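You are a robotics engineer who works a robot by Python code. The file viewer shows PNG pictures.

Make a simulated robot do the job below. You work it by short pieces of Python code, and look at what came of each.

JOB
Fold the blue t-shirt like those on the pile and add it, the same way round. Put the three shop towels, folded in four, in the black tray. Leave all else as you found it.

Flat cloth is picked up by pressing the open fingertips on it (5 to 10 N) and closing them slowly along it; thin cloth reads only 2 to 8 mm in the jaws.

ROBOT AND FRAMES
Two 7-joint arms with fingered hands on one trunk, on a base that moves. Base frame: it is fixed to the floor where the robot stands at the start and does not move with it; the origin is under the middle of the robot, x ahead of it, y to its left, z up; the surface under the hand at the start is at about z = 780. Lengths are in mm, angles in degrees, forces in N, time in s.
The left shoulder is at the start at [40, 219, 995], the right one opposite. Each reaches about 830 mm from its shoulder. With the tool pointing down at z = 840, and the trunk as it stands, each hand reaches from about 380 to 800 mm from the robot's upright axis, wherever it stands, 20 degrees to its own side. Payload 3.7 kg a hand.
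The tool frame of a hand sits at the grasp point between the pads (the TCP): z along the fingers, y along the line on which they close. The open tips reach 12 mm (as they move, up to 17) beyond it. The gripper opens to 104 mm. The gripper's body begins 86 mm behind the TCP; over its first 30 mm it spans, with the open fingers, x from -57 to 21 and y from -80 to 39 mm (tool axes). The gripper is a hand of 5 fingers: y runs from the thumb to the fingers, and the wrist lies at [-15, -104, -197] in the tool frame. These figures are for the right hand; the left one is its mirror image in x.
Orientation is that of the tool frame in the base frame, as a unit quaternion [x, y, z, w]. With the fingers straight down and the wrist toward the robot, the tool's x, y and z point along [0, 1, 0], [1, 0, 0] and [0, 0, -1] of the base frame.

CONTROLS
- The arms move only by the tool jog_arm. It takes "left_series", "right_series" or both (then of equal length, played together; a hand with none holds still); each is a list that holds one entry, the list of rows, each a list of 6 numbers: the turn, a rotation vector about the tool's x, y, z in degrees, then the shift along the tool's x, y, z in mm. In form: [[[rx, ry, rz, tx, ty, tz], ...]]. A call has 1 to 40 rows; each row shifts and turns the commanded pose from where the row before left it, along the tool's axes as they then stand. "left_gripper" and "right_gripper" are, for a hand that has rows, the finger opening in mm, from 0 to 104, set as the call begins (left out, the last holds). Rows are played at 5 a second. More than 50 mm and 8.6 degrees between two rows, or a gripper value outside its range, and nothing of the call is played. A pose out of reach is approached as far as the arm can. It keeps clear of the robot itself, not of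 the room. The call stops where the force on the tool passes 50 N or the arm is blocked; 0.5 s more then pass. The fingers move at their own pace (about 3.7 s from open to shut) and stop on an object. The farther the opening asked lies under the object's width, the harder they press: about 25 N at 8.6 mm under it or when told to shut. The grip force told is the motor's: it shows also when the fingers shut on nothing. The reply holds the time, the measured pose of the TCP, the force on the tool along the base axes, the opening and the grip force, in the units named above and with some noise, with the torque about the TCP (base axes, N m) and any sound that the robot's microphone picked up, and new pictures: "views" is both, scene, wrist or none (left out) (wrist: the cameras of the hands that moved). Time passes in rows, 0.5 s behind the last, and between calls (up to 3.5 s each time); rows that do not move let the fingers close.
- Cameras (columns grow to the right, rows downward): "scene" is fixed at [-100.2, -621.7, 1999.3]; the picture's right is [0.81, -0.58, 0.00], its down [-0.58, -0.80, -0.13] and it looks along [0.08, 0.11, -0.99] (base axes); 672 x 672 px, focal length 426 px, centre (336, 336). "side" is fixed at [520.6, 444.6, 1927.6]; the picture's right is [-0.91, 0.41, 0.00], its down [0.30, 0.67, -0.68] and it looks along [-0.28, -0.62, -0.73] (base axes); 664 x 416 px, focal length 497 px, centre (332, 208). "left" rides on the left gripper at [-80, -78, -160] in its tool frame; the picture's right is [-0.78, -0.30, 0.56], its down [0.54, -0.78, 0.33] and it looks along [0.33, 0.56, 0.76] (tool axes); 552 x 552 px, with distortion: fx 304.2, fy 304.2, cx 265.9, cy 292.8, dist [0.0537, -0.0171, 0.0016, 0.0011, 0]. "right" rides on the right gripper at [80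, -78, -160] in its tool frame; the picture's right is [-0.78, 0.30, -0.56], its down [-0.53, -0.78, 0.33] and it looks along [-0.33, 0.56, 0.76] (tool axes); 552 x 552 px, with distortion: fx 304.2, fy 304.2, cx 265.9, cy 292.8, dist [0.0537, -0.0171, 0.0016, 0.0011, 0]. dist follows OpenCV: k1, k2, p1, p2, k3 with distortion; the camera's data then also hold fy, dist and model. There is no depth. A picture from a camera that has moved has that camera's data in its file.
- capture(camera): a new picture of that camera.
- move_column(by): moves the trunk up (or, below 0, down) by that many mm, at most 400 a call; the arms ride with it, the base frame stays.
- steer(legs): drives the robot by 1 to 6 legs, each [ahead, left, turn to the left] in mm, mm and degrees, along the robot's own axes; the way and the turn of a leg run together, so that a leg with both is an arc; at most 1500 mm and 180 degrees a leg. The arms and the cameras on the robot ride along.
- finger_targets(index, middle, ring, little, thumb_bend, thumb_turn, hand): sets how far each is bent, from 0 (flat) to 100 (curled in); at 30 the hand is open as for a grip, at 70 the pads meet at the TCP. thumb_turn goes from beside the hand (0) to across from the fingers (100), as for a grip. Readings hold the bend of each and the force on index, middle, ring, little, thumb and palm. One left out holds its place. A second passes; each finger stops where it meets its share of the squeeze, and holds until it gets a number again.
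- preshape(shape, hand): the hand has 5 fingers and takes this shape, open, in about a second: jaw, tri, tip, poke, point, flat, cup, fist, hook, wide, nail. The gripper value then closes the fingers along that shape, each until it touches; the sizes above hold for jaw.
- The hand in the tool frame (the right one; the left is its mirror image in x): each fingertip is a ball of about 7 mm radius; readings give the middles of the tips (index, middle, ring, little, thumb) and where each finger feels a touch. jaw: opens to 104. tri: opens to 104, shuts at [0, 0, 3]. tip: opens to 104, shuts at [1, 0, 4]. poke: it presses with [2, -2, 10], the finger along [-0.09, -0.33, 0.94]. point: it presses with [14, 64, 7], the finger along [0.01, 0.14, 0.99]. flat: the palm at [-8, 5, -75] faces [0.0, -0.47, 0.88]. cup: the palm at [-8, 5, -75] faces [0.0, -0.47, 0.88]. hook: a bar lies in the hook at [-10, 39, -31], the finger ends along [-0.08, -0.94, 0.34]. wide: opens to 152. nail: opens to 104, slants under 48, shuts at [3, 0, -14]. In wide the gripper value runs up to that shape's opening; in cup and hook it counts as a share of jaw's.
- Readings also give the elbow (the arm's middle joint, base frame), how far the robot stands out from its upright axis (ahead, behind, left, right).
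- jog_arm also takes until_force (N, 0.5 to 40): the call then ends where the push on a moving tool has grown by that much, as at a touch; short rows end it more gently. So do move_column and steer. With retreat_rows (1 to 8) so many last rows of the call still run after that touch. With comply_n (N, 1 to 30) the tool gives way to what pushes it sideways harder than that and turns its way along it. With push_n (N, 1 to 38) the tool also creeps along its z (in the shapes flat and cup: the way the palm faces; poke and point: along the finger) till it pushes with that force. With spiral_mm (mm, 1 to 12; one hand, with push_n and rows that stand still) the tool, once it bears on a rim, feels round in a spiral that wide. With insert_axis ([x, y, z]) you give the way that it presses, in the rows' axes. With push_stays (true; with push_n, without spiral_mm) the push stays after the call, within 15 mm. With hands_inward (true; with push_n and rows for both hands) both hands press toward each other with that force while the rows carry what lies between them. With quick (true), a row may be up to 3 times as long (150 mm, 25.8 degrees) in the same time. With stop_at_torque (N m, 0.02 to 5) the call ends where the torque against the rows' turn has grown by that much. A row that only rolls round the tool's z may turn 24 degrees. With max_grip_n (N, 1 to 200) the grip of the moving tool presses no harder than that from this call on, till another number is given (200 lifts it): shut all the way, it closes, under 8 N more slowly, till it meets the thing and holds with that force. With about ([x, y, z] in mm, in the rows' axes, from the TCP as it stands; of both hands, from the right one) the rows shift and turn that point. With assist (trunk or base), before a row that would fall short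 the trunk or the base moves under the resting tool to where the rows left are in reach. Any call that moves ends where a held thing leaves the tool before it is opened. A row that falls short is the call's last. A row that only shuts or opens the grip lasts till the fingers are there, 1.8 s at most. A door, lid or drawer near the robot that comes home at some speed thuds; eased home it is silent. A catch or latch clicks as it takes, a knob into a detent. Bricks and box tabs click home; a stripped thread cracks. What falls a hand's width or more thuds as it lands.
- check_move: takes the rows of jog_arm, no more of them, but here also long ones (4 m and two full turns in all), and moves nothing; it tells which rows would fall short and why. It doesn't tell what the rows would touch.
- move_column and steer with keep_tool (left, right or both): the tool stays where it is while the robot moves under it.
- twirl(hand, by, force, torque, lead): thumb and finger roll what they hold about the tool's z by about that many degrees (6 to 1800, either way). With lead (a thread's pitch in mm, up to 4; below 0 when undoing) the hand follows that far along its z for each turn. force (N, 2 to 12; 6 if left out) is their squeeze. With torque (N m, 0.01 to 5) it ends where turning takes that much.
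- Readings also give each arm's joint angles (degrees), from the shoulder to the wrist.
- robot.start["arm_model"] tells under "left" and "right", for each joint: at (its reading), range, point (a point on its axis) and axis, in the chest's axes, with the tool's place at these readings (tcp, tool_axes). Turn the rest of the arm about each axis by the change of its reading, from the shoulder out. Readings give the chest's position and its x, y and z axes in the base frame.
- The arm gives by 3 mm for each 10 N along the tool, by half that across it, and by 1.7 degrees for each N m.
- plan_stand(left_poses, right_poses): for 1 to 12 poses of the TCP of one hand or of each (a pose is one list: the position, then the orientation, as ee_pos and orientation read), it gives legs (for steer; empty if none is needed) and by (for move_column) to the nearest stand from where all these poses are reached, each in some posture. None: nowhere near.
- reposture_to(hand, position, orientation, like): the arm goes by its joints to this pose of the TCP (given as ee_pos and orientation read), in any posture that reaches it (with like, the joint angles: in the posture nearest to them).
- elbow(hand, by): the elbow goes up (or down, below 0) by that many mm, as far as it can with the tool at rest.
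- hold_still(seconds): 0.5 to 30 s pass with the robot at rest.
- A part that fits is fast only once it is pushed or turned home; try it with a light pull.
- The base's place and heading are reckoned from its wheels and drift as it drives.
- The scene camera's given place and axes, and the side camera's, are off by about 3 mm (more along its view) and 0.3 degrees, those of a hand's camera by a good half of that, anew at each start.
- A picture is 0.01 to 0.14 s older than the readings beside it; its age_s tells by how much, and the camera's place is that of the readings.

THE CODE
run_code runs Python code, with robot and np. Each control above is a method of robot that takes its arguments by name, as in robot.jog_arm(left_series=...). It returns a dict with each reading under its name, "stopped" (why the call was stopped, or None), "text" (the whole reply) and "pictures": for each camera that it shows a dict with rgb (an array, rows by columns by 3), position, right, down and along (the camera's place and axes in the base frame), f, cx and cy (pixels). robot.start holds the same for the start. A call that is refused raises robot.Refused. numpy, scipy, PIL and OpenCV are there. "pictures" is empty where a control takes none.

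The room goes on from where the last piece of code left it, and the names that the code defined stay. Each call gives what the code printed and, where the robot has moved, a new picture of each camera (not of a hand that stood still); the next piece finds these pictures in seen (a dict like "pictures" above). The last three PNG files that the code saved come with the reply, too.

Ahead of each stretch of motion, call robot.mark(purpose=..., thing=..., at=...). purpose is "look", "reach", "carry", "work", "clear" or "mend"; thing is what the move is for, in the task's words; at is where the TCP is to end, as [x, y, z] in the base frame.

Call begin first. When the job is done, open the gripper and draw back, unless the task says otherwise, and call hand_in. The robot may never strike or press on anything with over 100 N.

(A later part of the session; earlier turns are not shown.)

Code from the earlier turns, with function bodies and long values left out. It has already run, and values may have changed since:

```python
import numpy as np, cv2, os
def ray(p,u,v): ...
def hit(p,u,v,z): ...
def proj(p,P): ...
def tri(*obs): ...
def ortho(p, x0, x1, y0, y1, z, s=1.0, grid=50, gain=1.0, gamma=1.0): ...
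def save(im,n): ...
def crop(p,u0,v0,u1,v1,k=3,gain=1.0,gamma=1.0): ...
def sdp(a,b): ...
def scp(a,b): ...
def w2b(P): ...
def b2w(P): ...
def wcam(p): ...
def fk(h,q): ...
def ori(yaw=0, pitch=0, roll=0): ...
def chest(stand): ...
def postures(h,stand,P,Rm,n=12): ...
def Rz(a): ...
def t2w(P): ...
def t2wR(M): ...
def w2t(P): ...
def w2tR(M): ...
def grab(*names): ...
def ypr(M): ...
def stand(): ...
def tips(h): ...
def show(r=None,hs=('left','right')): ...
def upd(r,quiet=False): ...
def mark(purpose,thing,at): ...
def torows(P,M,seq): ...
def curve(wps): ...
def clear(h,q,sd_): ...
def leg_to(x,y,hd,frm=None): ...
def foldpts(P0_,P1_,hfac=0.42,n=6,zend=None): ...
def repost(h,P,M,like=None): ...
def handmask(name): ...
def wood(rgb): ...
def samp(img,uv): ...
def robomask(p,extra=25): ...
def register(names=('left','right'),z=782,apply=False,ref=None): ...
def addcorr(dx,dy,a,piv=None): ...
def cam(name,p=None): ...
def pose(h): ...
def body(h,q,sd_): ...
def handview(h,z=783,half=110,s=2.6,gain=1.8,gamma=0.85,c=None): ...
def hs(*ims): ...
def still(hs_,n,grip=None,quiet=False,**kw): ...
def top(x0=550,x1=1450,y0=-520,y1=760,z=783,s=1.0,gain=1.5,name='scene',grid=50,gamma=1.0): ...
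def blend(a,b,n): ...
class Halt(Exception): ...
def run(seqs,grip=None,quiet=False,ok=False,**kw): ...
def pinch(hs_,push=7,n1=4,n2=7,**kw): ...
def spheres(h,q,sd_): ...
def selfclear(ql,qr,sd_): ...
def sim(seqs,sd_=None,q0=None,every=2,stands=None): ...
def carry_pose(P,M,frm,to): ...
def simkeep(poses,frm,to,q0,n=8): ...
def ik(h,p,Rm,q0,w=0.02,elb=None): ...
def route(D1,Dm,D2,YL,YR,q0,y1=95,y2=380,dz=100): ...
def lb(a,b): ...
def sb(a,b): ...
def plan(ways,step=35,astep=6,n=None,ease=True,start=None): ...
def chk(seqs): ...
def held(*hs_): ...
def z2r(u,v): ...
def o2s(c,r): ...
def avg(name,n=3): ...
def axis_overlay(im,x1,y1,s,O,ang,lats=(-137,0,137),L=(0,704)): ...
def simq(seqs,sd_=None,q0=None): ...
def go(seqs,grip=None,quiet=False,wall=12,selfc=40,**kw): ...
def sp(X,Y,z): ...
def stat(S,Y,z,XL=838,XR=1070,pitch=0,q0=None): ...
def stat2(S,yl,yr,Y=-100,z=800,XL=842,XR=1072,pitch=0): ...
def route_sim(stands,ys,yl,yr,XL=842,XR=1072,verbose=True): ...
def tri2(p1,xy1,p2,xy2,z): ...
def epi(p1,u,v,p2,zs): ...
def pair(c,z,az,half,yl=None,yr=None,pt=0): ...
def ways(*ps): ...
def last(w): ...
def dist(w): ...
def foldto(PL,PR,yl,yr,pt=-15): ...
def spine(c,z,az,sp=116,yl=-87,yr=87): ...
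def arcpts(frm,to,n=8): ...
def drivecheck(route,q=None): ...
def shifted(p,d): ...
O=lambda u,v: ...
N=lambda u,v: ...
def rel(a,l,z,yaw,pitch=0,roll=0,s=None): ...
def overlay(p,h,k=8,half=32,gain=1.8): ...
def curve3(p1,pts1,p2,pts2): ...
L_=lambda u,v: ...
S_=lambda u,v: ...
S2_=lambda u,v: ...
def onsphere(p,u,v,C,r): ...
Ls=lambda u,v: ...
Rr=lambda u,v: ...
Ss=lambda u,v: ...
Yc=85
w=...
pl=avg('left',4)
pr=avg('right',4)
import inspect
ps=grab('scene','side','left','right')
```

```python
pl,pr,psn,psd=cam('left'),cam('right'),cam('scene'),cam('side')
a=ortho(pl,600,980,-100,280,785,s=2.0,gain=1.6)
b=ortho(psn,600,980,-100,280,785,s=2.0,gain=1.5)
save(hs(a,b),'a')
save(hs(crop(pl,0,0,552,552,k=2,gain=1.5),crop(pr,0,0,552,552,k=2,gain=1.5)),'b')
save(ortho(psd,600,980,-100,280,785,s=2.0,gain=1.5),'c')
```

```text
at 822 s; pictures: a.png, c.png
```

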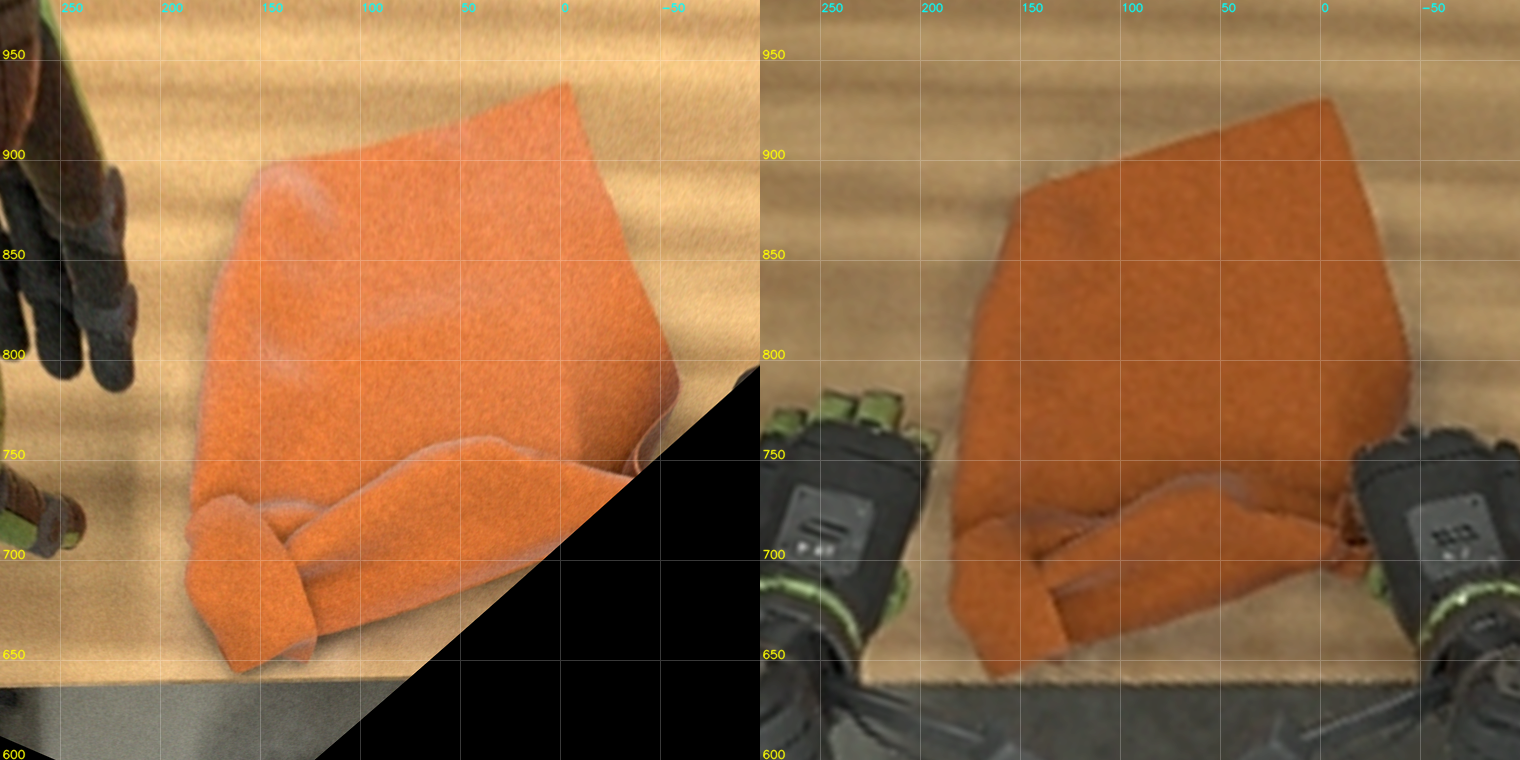

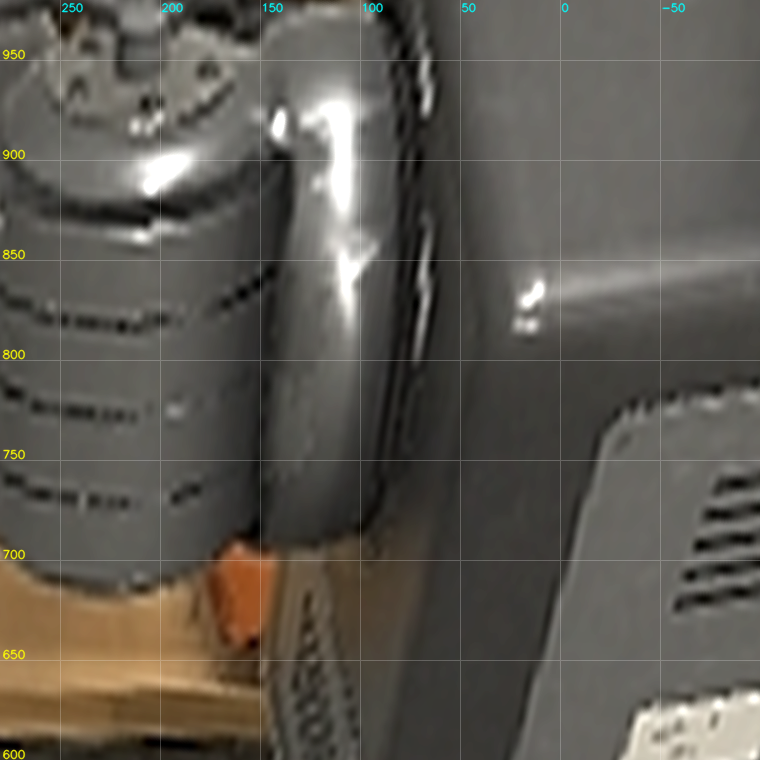

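```python
save(hs(crop(pl,270,230,520,480,k=4,gain=1.4)),'a')
save(crop(pr,0,100,400,500,k=2,gain=1.5),'b')
print(proj(pr,np.array([645,163,785])), proj(pl,np.array([645,163,785])))
```

```text
[-136.03267988  213.27298817] [429.73872756 407.60529156]
at 822 s; pictures: a.png, b.png
```

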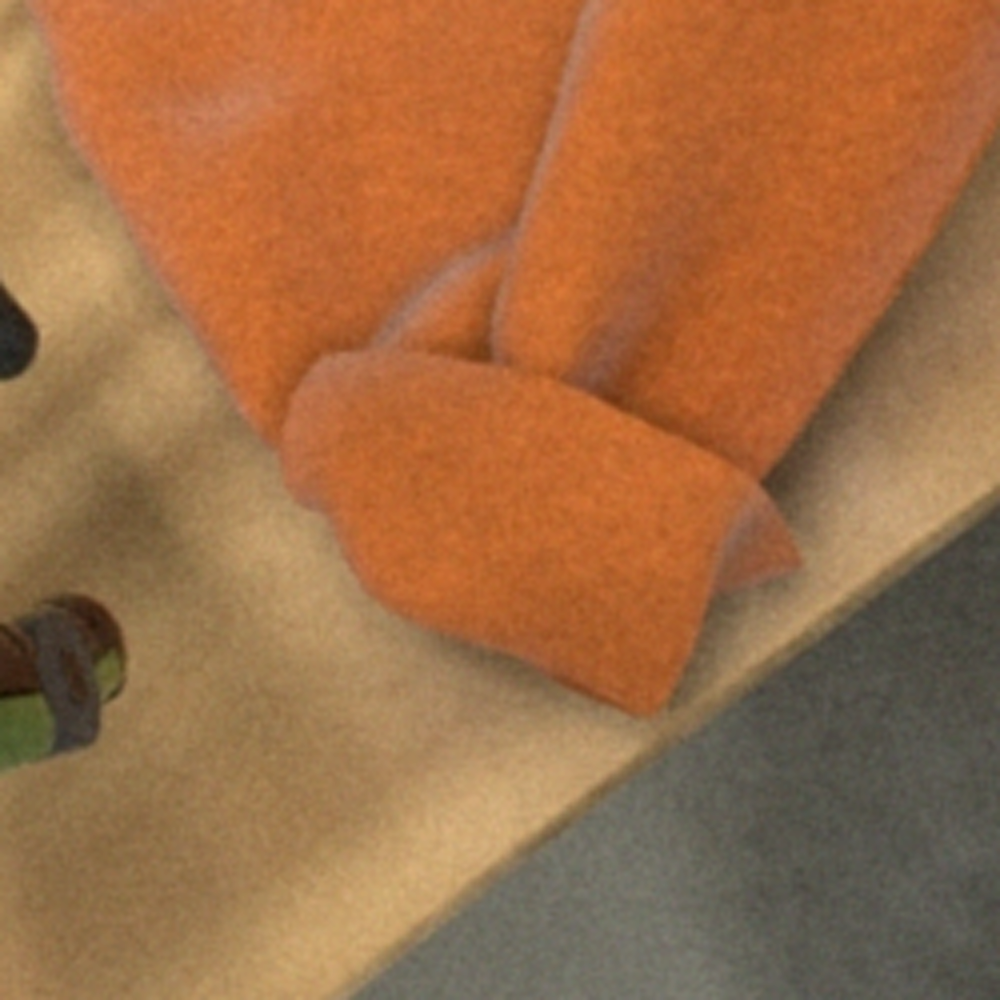

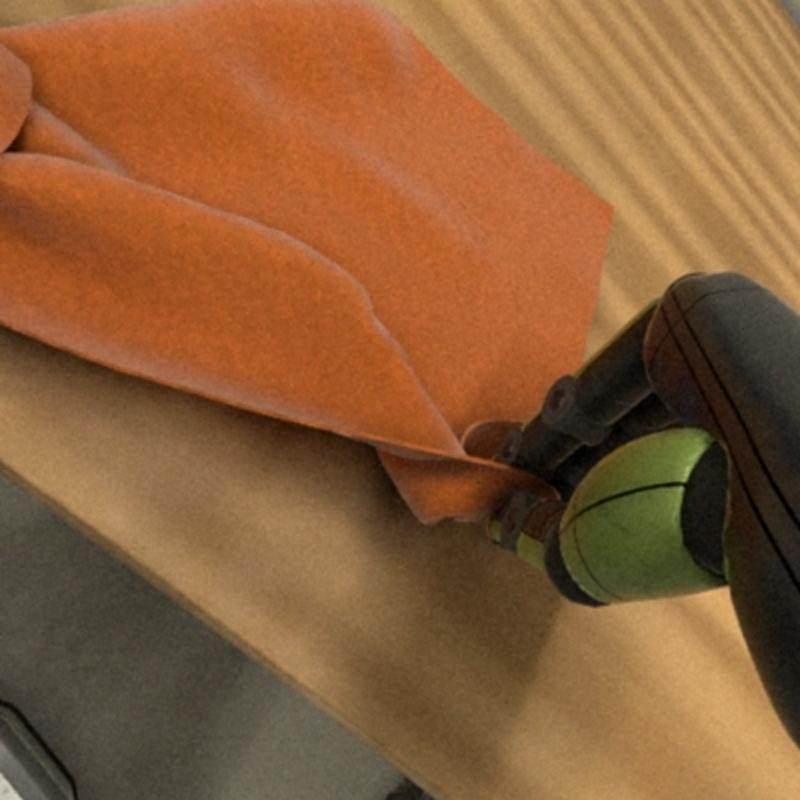

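```python
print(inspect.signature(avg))
pa=avg('left',8) if True else None
import cv2
from PIL import Image
def enh(p,u0,v0,u1,v1,k=5,lo=None,hi=None):
    im=np.asarray(p['rgb']).astype(np.float32)[v0:v1,u0:u1]
    im=cv2.resize(im,None,fx=k,fy=k,interpolation=cv2.INTER_CUBIC)
    g=im.mean(2)
    bl=cv2.GaussianBlur(im,(0,0),6*k)
    out=np.clip(bl*1.2+(im-bl)*3.5,0,255).astype(np.uint8)
    return Image.fromarray(out)
save(enh(pa,320,270,490,430,k=6),'a')
```

```text
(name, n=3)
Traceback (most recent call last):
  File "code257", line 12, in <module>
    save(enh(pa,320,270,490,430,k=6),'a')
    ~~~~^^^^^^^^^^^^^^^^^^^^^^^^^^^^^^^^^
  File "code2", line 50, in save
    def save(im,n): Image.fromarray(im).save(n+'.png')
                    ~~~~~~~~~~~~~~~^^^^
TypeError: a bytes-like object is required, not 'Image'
at 822 s; pictures: none, as the robot has not moved
```

```python
def enh(p,u0,v0,u1,v1,k=5,amt=3.5,g=1.2):
    im=np.asarray(p['rgb']).astype(np.float32)[v0:v1,u0:u1]
    im=cv2.resize(im,None,fx=k,fy=k,interpolation=cv2.INTER_CUBIC)
    bl=cv2.GaussianBlur(im,(0,0),6*k)
    return np.clip(bl*g+(im-bl)*amt,0,255).astype(np.uint8)
save(enh(pa,320,270,490,430,k=6),'a')
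```

```text
at 822 s; pictures: a.png
```

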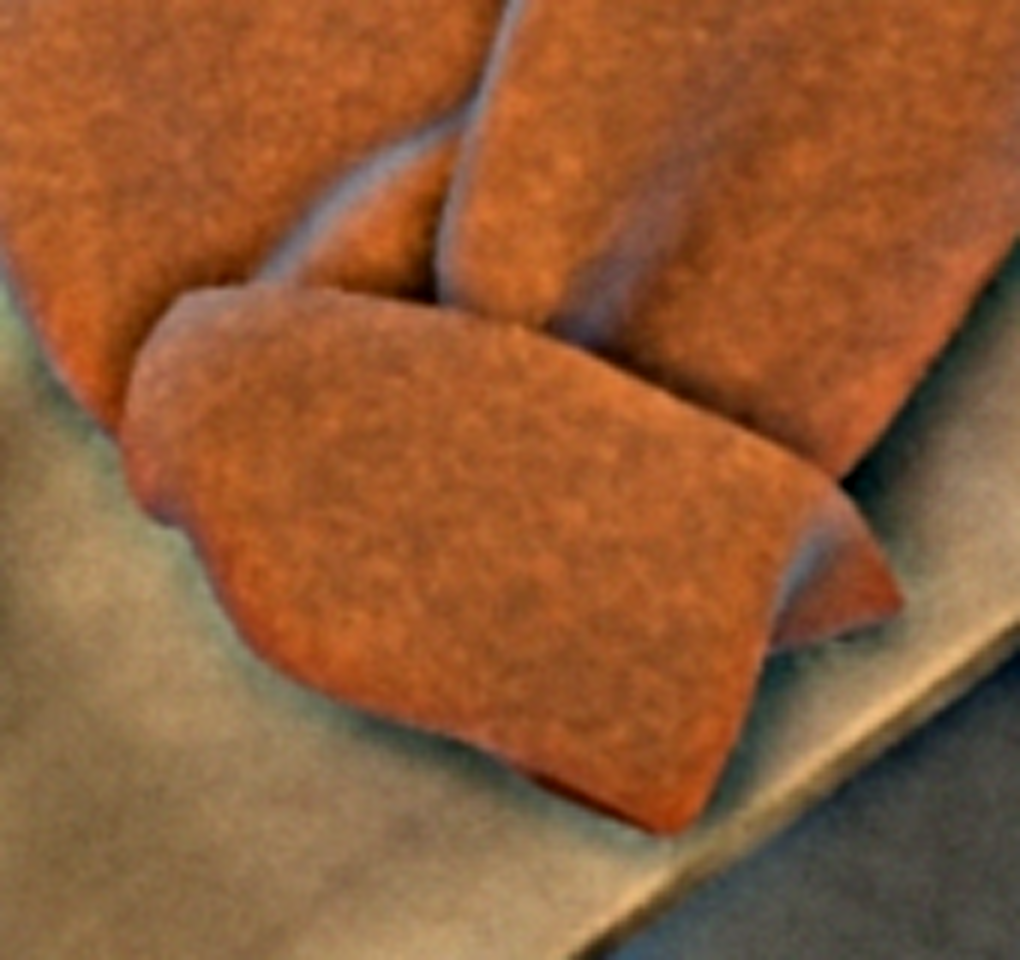

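```python
print(np.round(ori(-20,0,-60),2)); print(np.round(ori(14,35,0),2))
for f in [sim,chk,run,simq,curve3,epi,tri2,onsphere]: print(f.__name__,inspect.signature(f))
w={'right':[(np.array([760,-10,1000.]),ori(12,12,0)),(np.array([830,20,1290.]),ori(10,35,0))],
   'left':[(np.array([740,245,940.]),ori(-14,0,-20)),(np.array([830,215,1010.]),ori(-15,0,-60))]}
seq=plan(w,step=30)
print({h:len(v) for h,v in seq.items()})
r=sim(seq); print(r if not isinstance(r,dict) else {k:(v if np.size(v)<20 else '..') for k,v in r.items()})
```

```text
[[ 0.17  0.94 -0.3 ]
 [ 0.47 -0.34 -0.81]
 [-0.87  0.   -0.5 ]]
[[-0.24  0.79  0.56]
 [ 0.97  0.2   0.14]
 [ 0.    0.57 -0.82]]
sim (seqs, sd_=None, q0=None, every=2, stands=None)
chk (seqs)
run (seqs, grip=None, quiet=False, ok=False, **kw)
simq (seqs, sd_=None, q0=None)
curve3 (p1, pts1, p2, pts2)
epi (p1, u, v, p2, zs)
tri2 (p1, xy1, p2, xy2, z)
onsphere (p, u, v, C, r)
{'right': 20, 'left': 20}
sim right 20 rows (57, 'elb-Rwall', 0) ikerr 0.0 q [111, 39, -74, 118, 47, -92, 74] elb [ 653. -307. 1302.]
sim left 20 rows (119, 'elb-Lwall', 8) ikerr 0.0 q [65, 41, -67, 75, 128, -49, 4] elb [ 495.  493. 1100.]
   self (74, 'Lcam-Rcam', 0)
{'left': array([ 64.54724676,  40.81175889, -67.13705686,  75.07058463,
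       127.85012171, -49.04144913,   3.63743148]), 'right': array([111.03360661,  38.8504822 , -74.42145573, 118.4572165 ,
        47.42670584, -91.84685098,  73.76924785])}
at 822 s; pictures: none, as the robot has not moved
```

```python
mark('mend','orange shop towel',[830,20,1290])
r=go(seq,grip={'left':60})
r=robot.hold_still(seconds=1.0); upd(r)
held('right')
pl,pr,psn,psd=grab('left','right','scene','side')
save(hs(crop(pl,0,0,552,552,k=1.5,gain=1.4),crop(pr,0,0,552,552,k=1.5,gain=1.4)),'a')
u,v=proj(psn,np.array([830,20,1050.])); u=int(u);v=int(v)
u2,v2=proj(psd,np.array([830,20,1050.])); print(u2,v2); u2=int(u2);v2=int(v2)
save(hs(crop(psn,u-80,v-80,u+80,v+80,k=4,gain=1.4),crop(psd,max(0,u2-80),max(0,v2-80),max(0,u2-80)+160,max(0,v2-80)+160,k=4,gain=1.4)),'b')
```

```text
sim right 20 rows (57, 'elb-Rwall', 0) ikerr 0.0 q [111, 39, -74, 118, 47, -92, 74] elb [ 653. -307. 1302.]
sim left 20 rows (119, 'elb-Lwall', 8) ikerr 0.0 q [65, 41, -67, 75, 128, -49, 4] elb [ 495.  493. 1100.]
   self (74, 'Lcam-Rcam', 0)
t 826.3 stand [ 304.6   36.2   10.5 1202.1] out [630.0, 310.0, 490.0, 450.0] 
left [ 830.5  215.1 1010. ] ypr [-14.7  -0.4 -59.9] F [-0.5 -0.4  1.4] w 61.0 g 0.1 ff [0.1, 0.1, 0.0, 0.0, 0.0, 0.1] elb [ 495.  496. 1114.] q [68, 42, -72, 76, 132, -47, 2]
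right [ 831.6   21.8 1290.6] ypr [10.3 34.7  0. ] F [-1.  -0.2 -0.9] w 0.0 g 25.1 ff [0.0, 0.1, 0.0, 0.1, 0.1, 0.0] elb [ 679. -278. 1247.] q [97, 33, -57, 118, 40, -102, 64]
t 827.5 stand [ 304.6   36.2   10.5 1202.1] out [630.0, 310.0, 490.0, 450.0] 
left [ 830.5  215.5 1009.9] ypr [-14.6  -0.4 -59.8] F [-0.5 -0.4  1.6] w 61.0 g 0.1 ff [0.0, 0.1, 0.0, 0.0, 0.0, 0.0] elb [ 495.  496. 1114.] q [68, 42, -72, 76, 132, -47, 2]
right [ 831.7   21.7 1289.9] ypr [10.3 34.7  0. ] F [-0.9 -0.4 -0.9] w 0.0 g 25.5 ff [0.1, 0.1, 0.1, 0.1, 0.0, 0.1] elb [ 679. -278. 1247.] q [97, 33, -57, 118, 39, -102, 64]
387.6553682290213 68.6775035526966
at 829 s; pictures: scene, right, left, side, a.png, b.png
```

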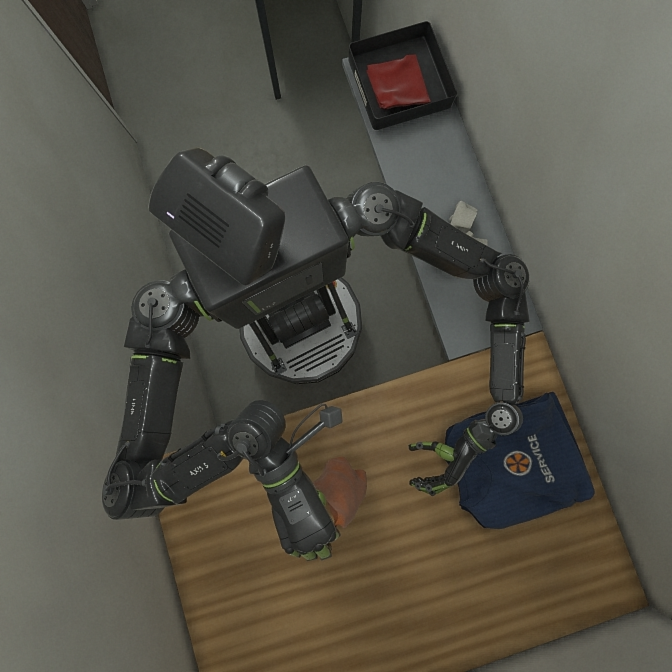

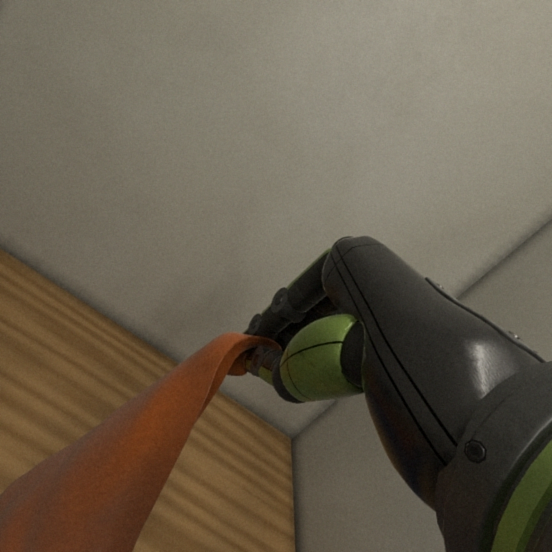

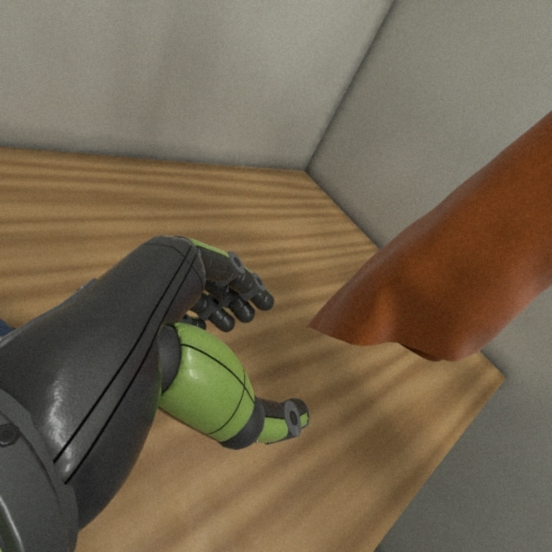

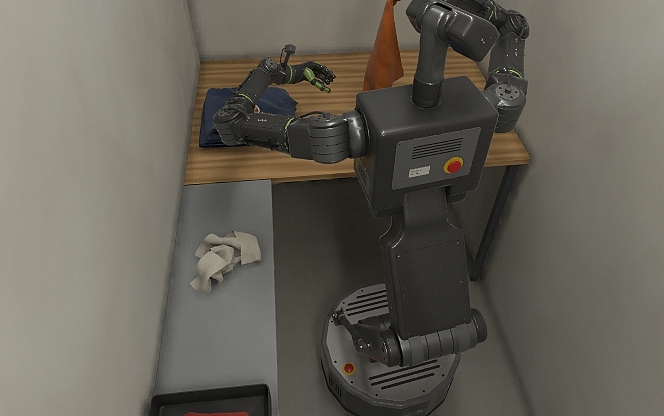

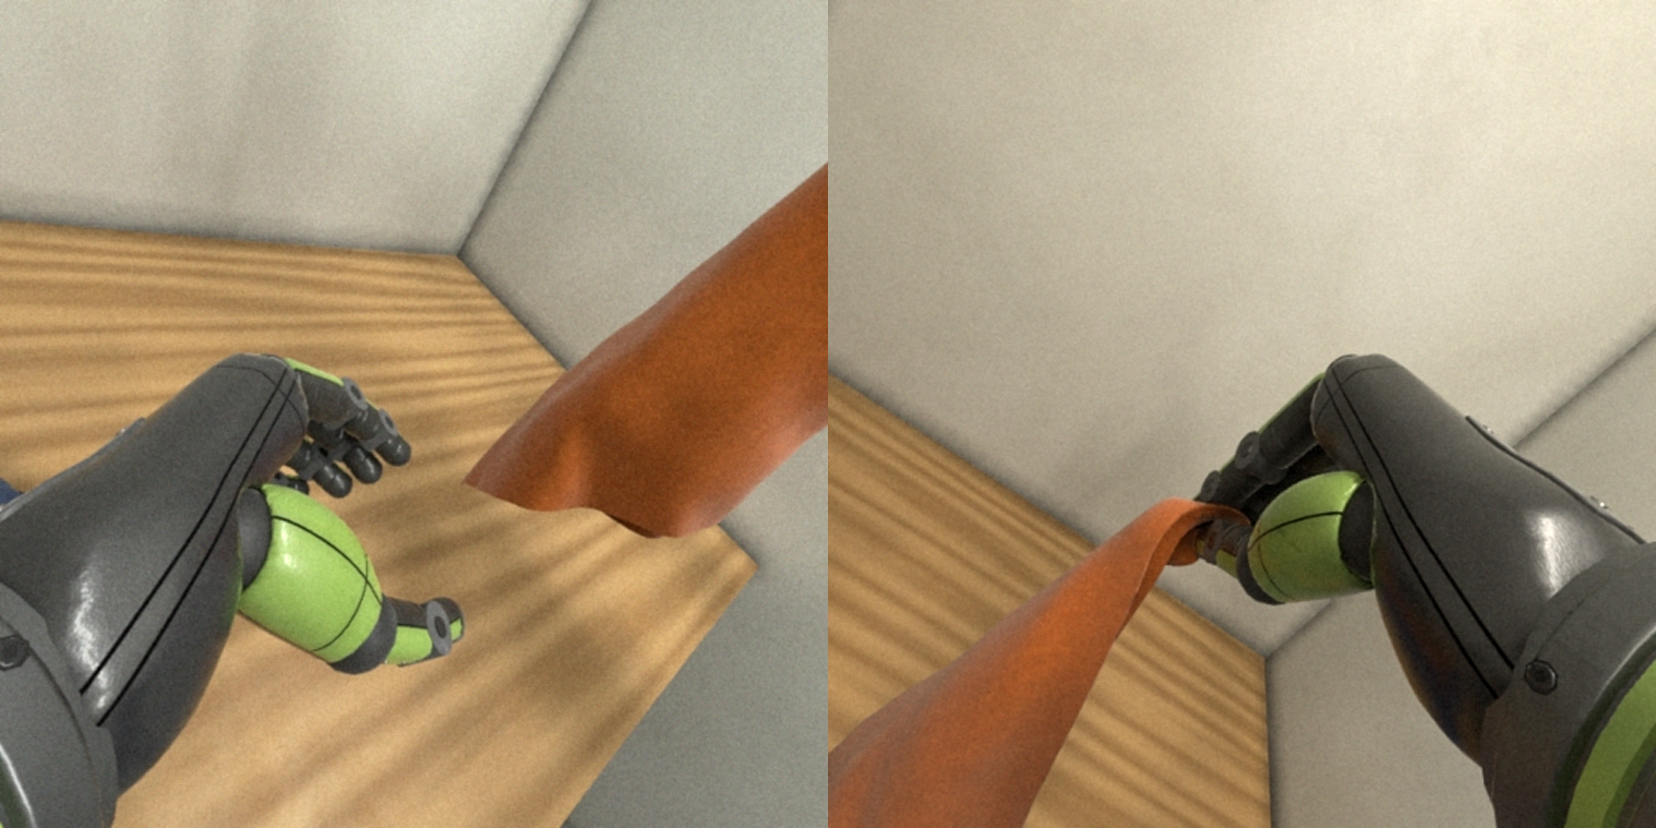

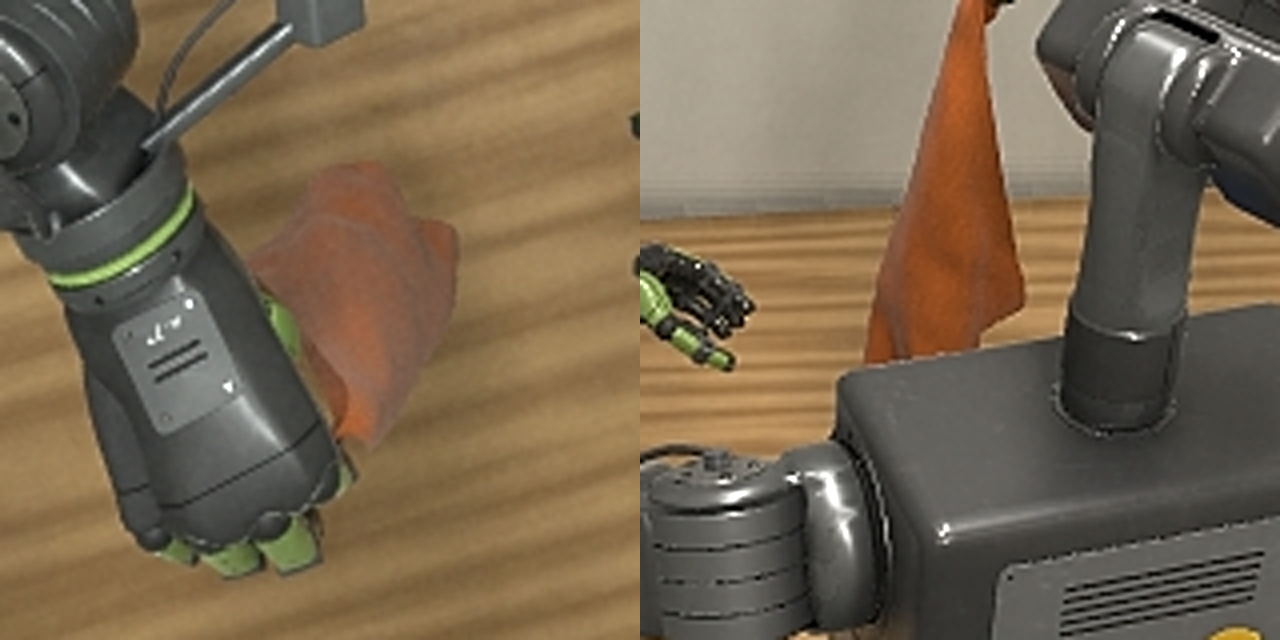

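```python
print('cams',[np.round(np.array(p['position']),0) if 'position' in p else p.keys() for p in (pl,pr,psn,psd)])
print('crop origin scene',u-80,v-80,' side',max(0,u2-80),max(0,v2-80))
print('C along left ray:')
for z in (840,860,880,900):
    P=hit(pl,308,325,z); print(np.round(P), np.round((proj(psn,P)-[u-80,v-80])*4), np.round((proj(psd,P)-[max(0,u2-80),max(0,v2-80)])*4))
for px in [(370,345),(400,343),(450,360),(475,350)]:
    print(px)
    for z in (900,930,960,990):
        P=hit(pl,*px,z); print('  ',np.round(P), np.round((proj(psn,P)-[u-80,v-80])*4), np.round((proj(psd,P)-[max(0,u2-80),max(0,v2-80)])*4))
pa=avg('scene',6); pb=avg('side',6)
save(hs(enh(pa,u-45,v-55,u+55,v+45,k=8,amt=3),enh(pb,u2-45,0,u2+55,100,k=8,amt=3)),'a')
```

```text
cams [array([ 782.,  330., 1160.]), array([ 665.,   73., 1378.]), array([ 622.,   97., 1999.]), array([-584.,  358., 1928.])]
crop origin scene 251 416  side 307 0
C along left ray:
[902.   2. 840.] [333. 360.] [308. 434.]
[895.  23. 860.] [360. 347.] [289. 422.]
[887.  43. 880.] [387. 333.] [270. 410.]
[880.  64. 900.] [416. 318.] [250. 397.]
(370, 345)
   [825.  -9. 900.] [277. 268.] [343. 429.]
   [820.  30. 930.] [334. 250.] [302. 406.]
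   [815.  69. 960.] [395. 231.] [260. 382.]
   [810. 108. 990.] [459. 211.] [216. 358.]
(400, 343)
   [809. -65. 900.] [184. 272.] [410. 435.]
   [806. -20. 930.] [250. 254.] [362. 412.]
   [803.  26. 960.] [319. 234.] [313. 387.]
   [800.  72. 990.] [393. 214.] [262. 362.]
(450, 360)
   [ 756. -135.  900.] [ 53. 223.] [503. 466.]
   [759. -81. 930.] [130. 210.] [445. 439.]
   [762. -27. 960.] [212. 195.] [385. 412.]
   [765.  26. 990.] [299. 180.] [324. 383.]
(475, 350)
   [ 746. -213.  900.] [-72. 247.] [595. 467.]
   [ 750. -150.  930.] [ 17. 231.] [528. 440.]
   [755. -87. 960.] [112. 214.] [458. 412.]
   [759. -25. 990.] [211. 197.] [387. 384.]
at 830 s; pictures: a.png
```

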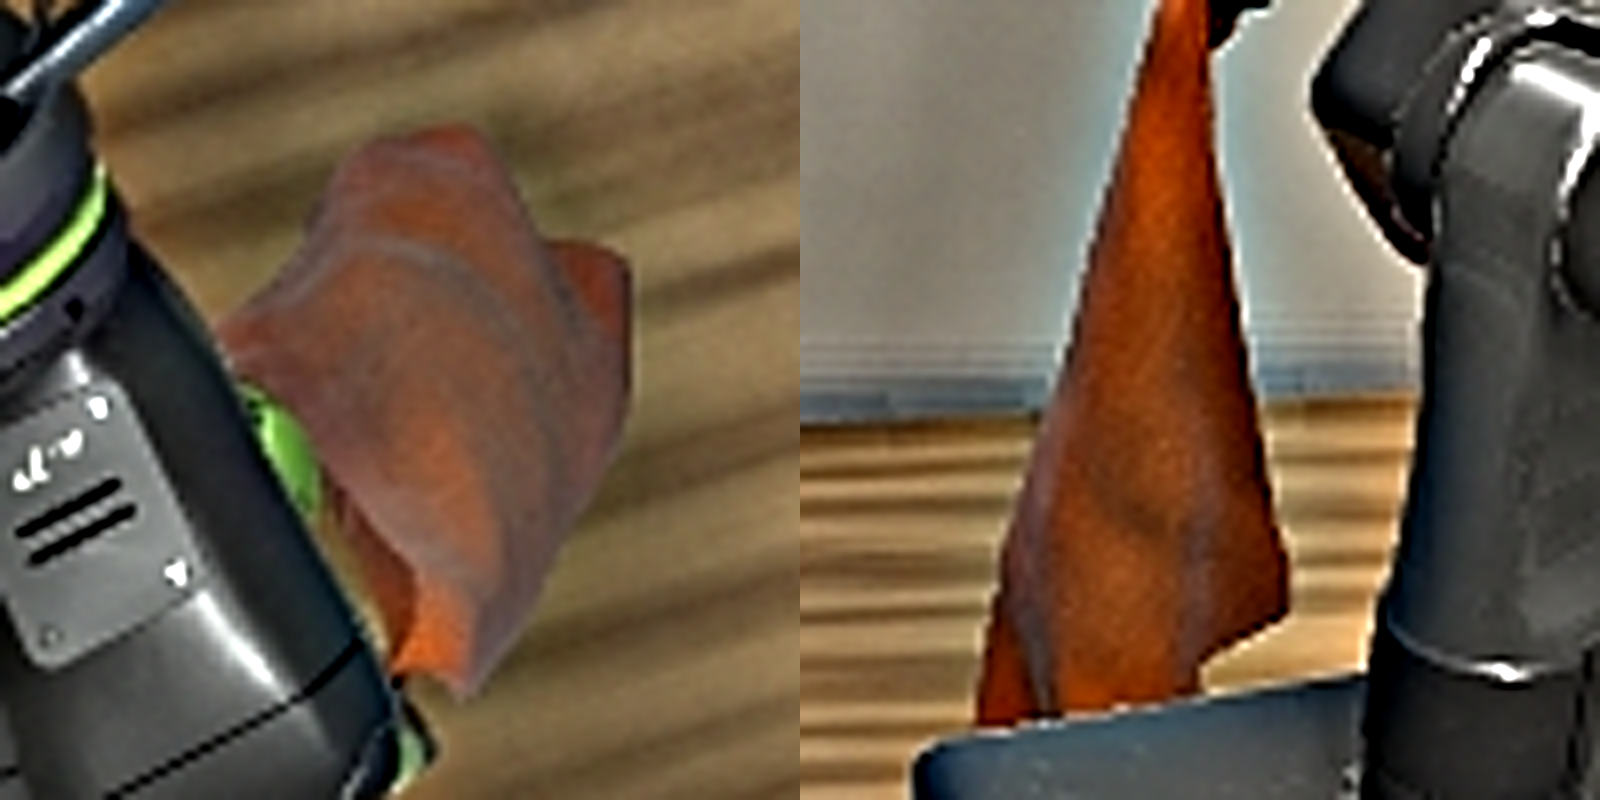

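```python
pl,pr,psn,psd=grab('left','right','scene','side')
print(np.round(proj(pl,np.array([[812,112,900.],[760,65,950]]))) if True else '')
def omask(p):
    im=np.asarray(p['rgb']).astype(np.float32); im=cv2.GaussianBlur(im,(0,0),0.7)
    r,g,b=im[...,0],im[...,1],im[...,2]
    o=(r>1.45*g)&(r>45)
    return o
ims=[]
for p in (pl,pr):
    m=omask(p); im=np.asarray(p['rgb']).copy(); im[m]=(im[m]*0.5+np.array([0,0,120])).astype(np.uint8); ims.append(im)
save(hs(*ims),'a')
for nm,pp,pts in (('scene',psn,[(455,225),(455,275),(360,162),(320,175),(255,260)]),):
    for q in pts:
        uu,vv=251+q[0]/4,416+q[1]/4
        print(q,[ (tuple(np.round(hit(pp,uu,vv,z)).astype(int).tolist()), tuple(np.round(proj(pl,hit(pp,uu,vv,z))).astype(int).tolist())) for z in (860,900,950,1000)])
```

```text
[[313. 388.]
 [404. 397.]]
(455, 225) [((842, 105, 860), (287, 378)), ((834, 104, 900), (307, 368)), ((824, 104, 950), (337, 353)), ((815, 104, 1000), (377, 333))]
(455, 275) [((871, 95, 860), (280, 354)), ((862, 95, 900), (298, 344)), ((851, 95, 950), (326, 328)), ((841, 95, 1000), (363, 307))]
(360, 162) [((785, 58, 860), (340, 406)), ((779, 60, 900), (362, 397)), ((772, 61, 950), (397, 384)), ((765, 63, 1000), (442, 368))]
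(320, 175) [((785, 31, 860), (353, 397)), ((779, 33, 900), (375, 388)), ((772, 36, 950), (410, 376)), ((765, 39, 1000), (453, 359))]
(255, 260) [((823, -25, 860), (360, 357)), ((816, -21, 900), (379, 348)), ((807, -16, 950), (409, 335)), ((798, -10, 1000), (447, 317))]
at 830 s; pictures: a.png
```

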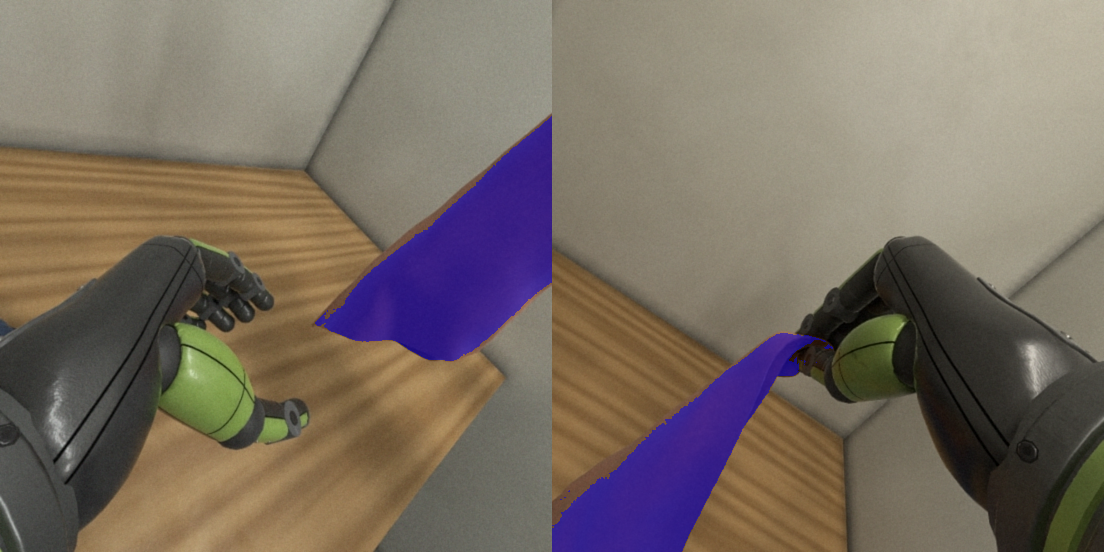

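```python
def tipxy(p):
    m=omask(p); ys,xs=np.nonzero(m[250:400,290:552]); i=np.argmin(xs); return xs[i]+290,ys[i]+250
for i in range(4):
    p=grab('left')[0] if isinstance(grab('left'),list) else cam('left'); print(tipxy(p))
pl=avg('left',4); psn=avg('scene',4); psd=avg('side',4); pr=avg('right',4)
save(enh(pl,290,90,552,380,k=4,amt=3,g=1.5),'a')
save(enh(pr,0,310,300,552,k=4,amt=3,g=1.5),'b')
```

```text
(np.int64(314), np.int64(323))
(np.int64(315), np.int64(322))
(np.int64(315), np.int64(322))
(np.int64(314), np.int64(323))
at 830 s; pictures: a.png, b.png
```

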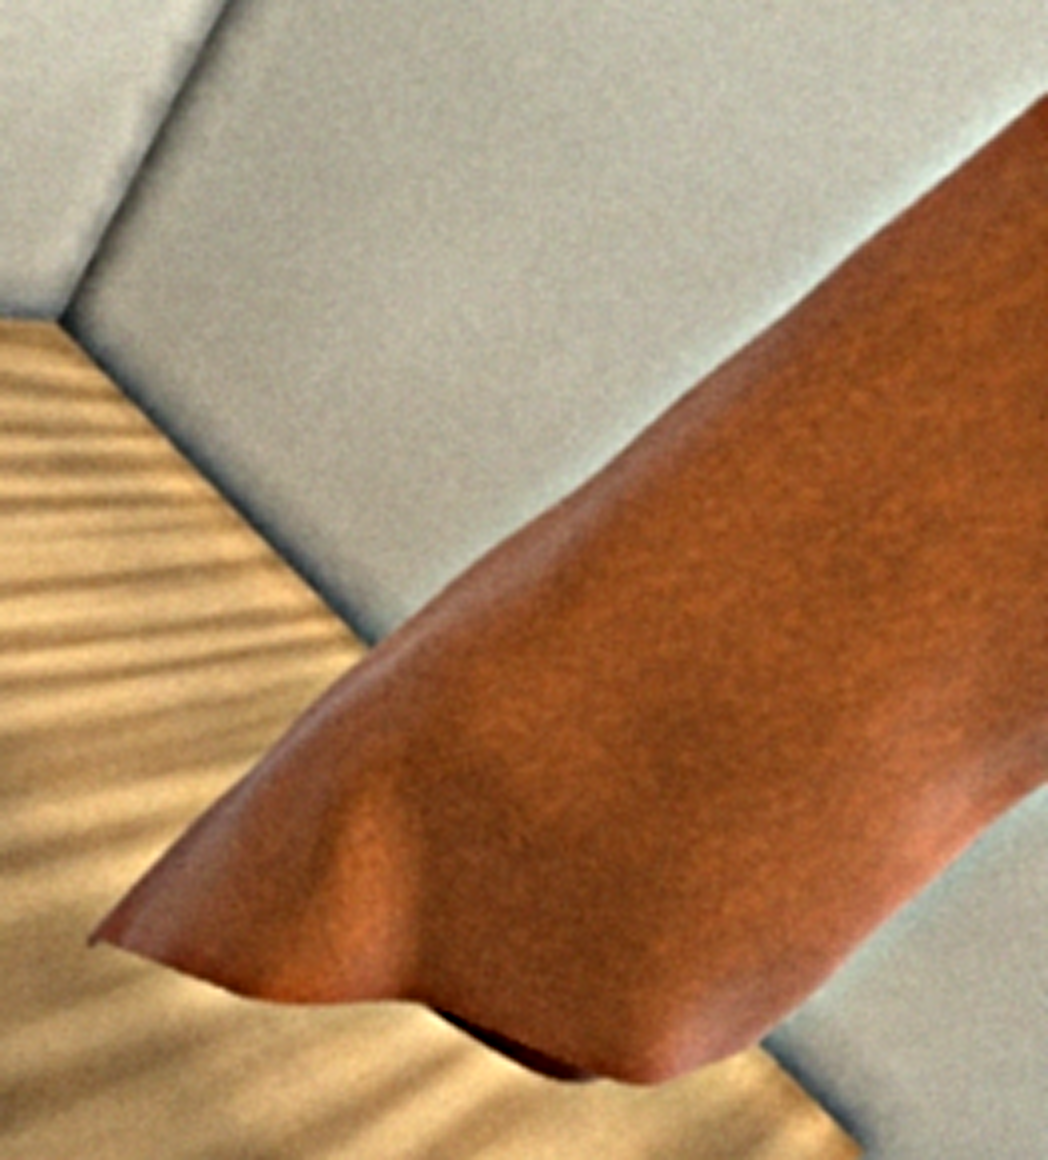

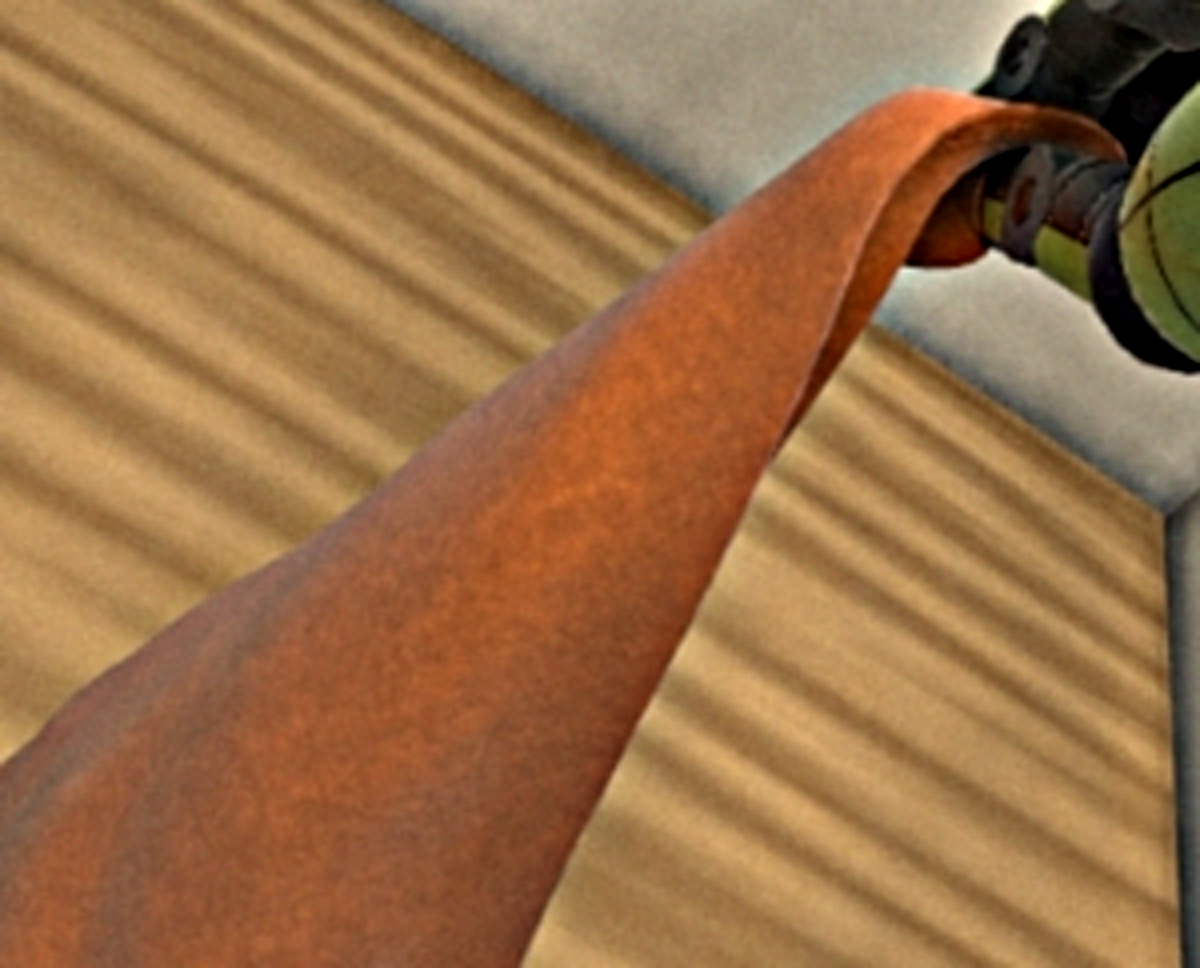

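```python
def omask2(p,t=1.3):
    im=np.asarray(p['rgb']).astype(np.float32); im=cv2.GaussianBlur(im,(0,0),0.6)
    r,g,b=im[...,0],im[...,1],im[...,2]
    return ((r-g)>0.62*(r-b))&(r>1.15*g)&(r>35)
def dark(p):
    im=np.asarray(p['rgb']).astype(np.float32); im=cv2.GaussianBlur(im,(0,0),0.6)
    r,g,b=im[...,0],im[...,1],im[...,2]
    return (r<1.2*b+5)|(g>r)
xs=np.arange(940,720,-2.);ys=np.arange(140,-80,-2.)
XX,YY=np.meshgrid(xs,ys,indexing='ij')
tiles=[]
for z in (870,900,930,960,990,1020,1060,1120):
    P=np.stack([XX,YY,np.full_like(XX,z)],-1).reshape(-1,3)
    ch=[]
    for p,unk in ((pl,False),(psn,True),(psd,True)):
        uv=np.round(proj(p,P)).astype(int); H,W=p['rgb'].shape[:2]
        ok=(uv[:,0]>=0)&(uv[:,0]<W)&(uv[:,1]>=0)&(uv[:,1]<H)
        m=omask2(p); d=dark(p)
        val=np.full(len(P),0.5); uu=uv[ok]
        val[ok]=np.where(m[uu[:,1],uu[:,0]],1.0,np.where(d[uu[:,1],uu[:,0]]&unk,0.5,0))
        ch.append(val.reshape(XX.shape))
    im=(np.stack(ch,-1)*255).astype(np.uint8); im=cv2.resize(im,None,fx=3,fy=3,interpolation=cv2.INTER_NEAREST)
    cv2.circle(im,(int((140-21.7)*1.5),int((940-831.7)*1.5)),3,(0,0,0),-1); cv2.putText(im,str(z),(5,18),0,0.6,(255,128,0),2)
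    tiles.append(im)
save(np.vstack([np.hstack(tiles[:4]),np.hstack(tiles[4:])]),'a')
```

```text
at 830 s; pictures: a.png
```

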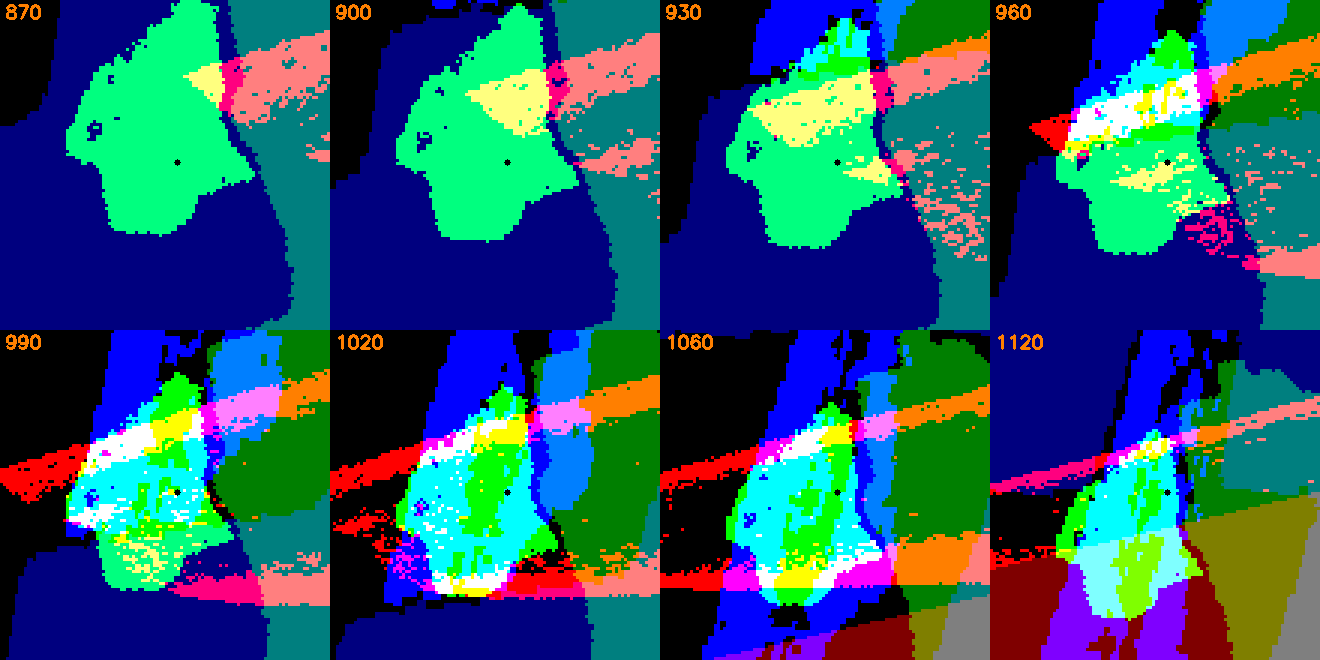

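```python
print('B',tri2(psn,(251+255/4,416+260/4),psd,(307+385/4,305/4),1000))
A_=np.array
wR=[(A_([805,-90,1265.]),ori(40,30,0)),(A_([800,-150,1215.]),ori(50,25,0)),(A_([815,-110,1130.]),ori(50,20,0)),(A_([855,0,1010.]),ori(50,12,0)),(A_([900,120,900.]),ori(50,5,0)),(A_([935,215,825.]),ori(50,0,0))]
wL=[(A_([780,290,1010.]),ori(-20,0,-45)),(A_([730,340,1000.]),ori(-25,0,-30)),(A_([700,365,990.]),ori(-30,0,-20)),(A_([690,375,985.]),ori(-35,0,-15)),(A_([685,380,980.]),ori(-38,0,-12)),(A_([683,382,978.]),ori(-40,0,-10))]
seq=plan({'right':wR,'left':wL},step=24)
print(len(seq['right'])); sim(seq); print(chk(seq))
```

```text
B (array([ 311.6,  260.3, 1183. ]), [157.7, 157.7])
38
sim right 38 rows (-54, 'elb-Rwall', 10) ikerr 0.1 q [70, -9, -83, 23, 80, -39, -11] elb [ 659.  -50. 1100.]
sim left 38 rows (88, 'elb-Lwall', 24) ikerr 0.0 q [74, 73, -77, 105, 107, -58, -22] elb [ 357.  573. 1175.]
   self (129, 'Rwr-head', 0)
None
at 830 s; pictures: scene, side
```

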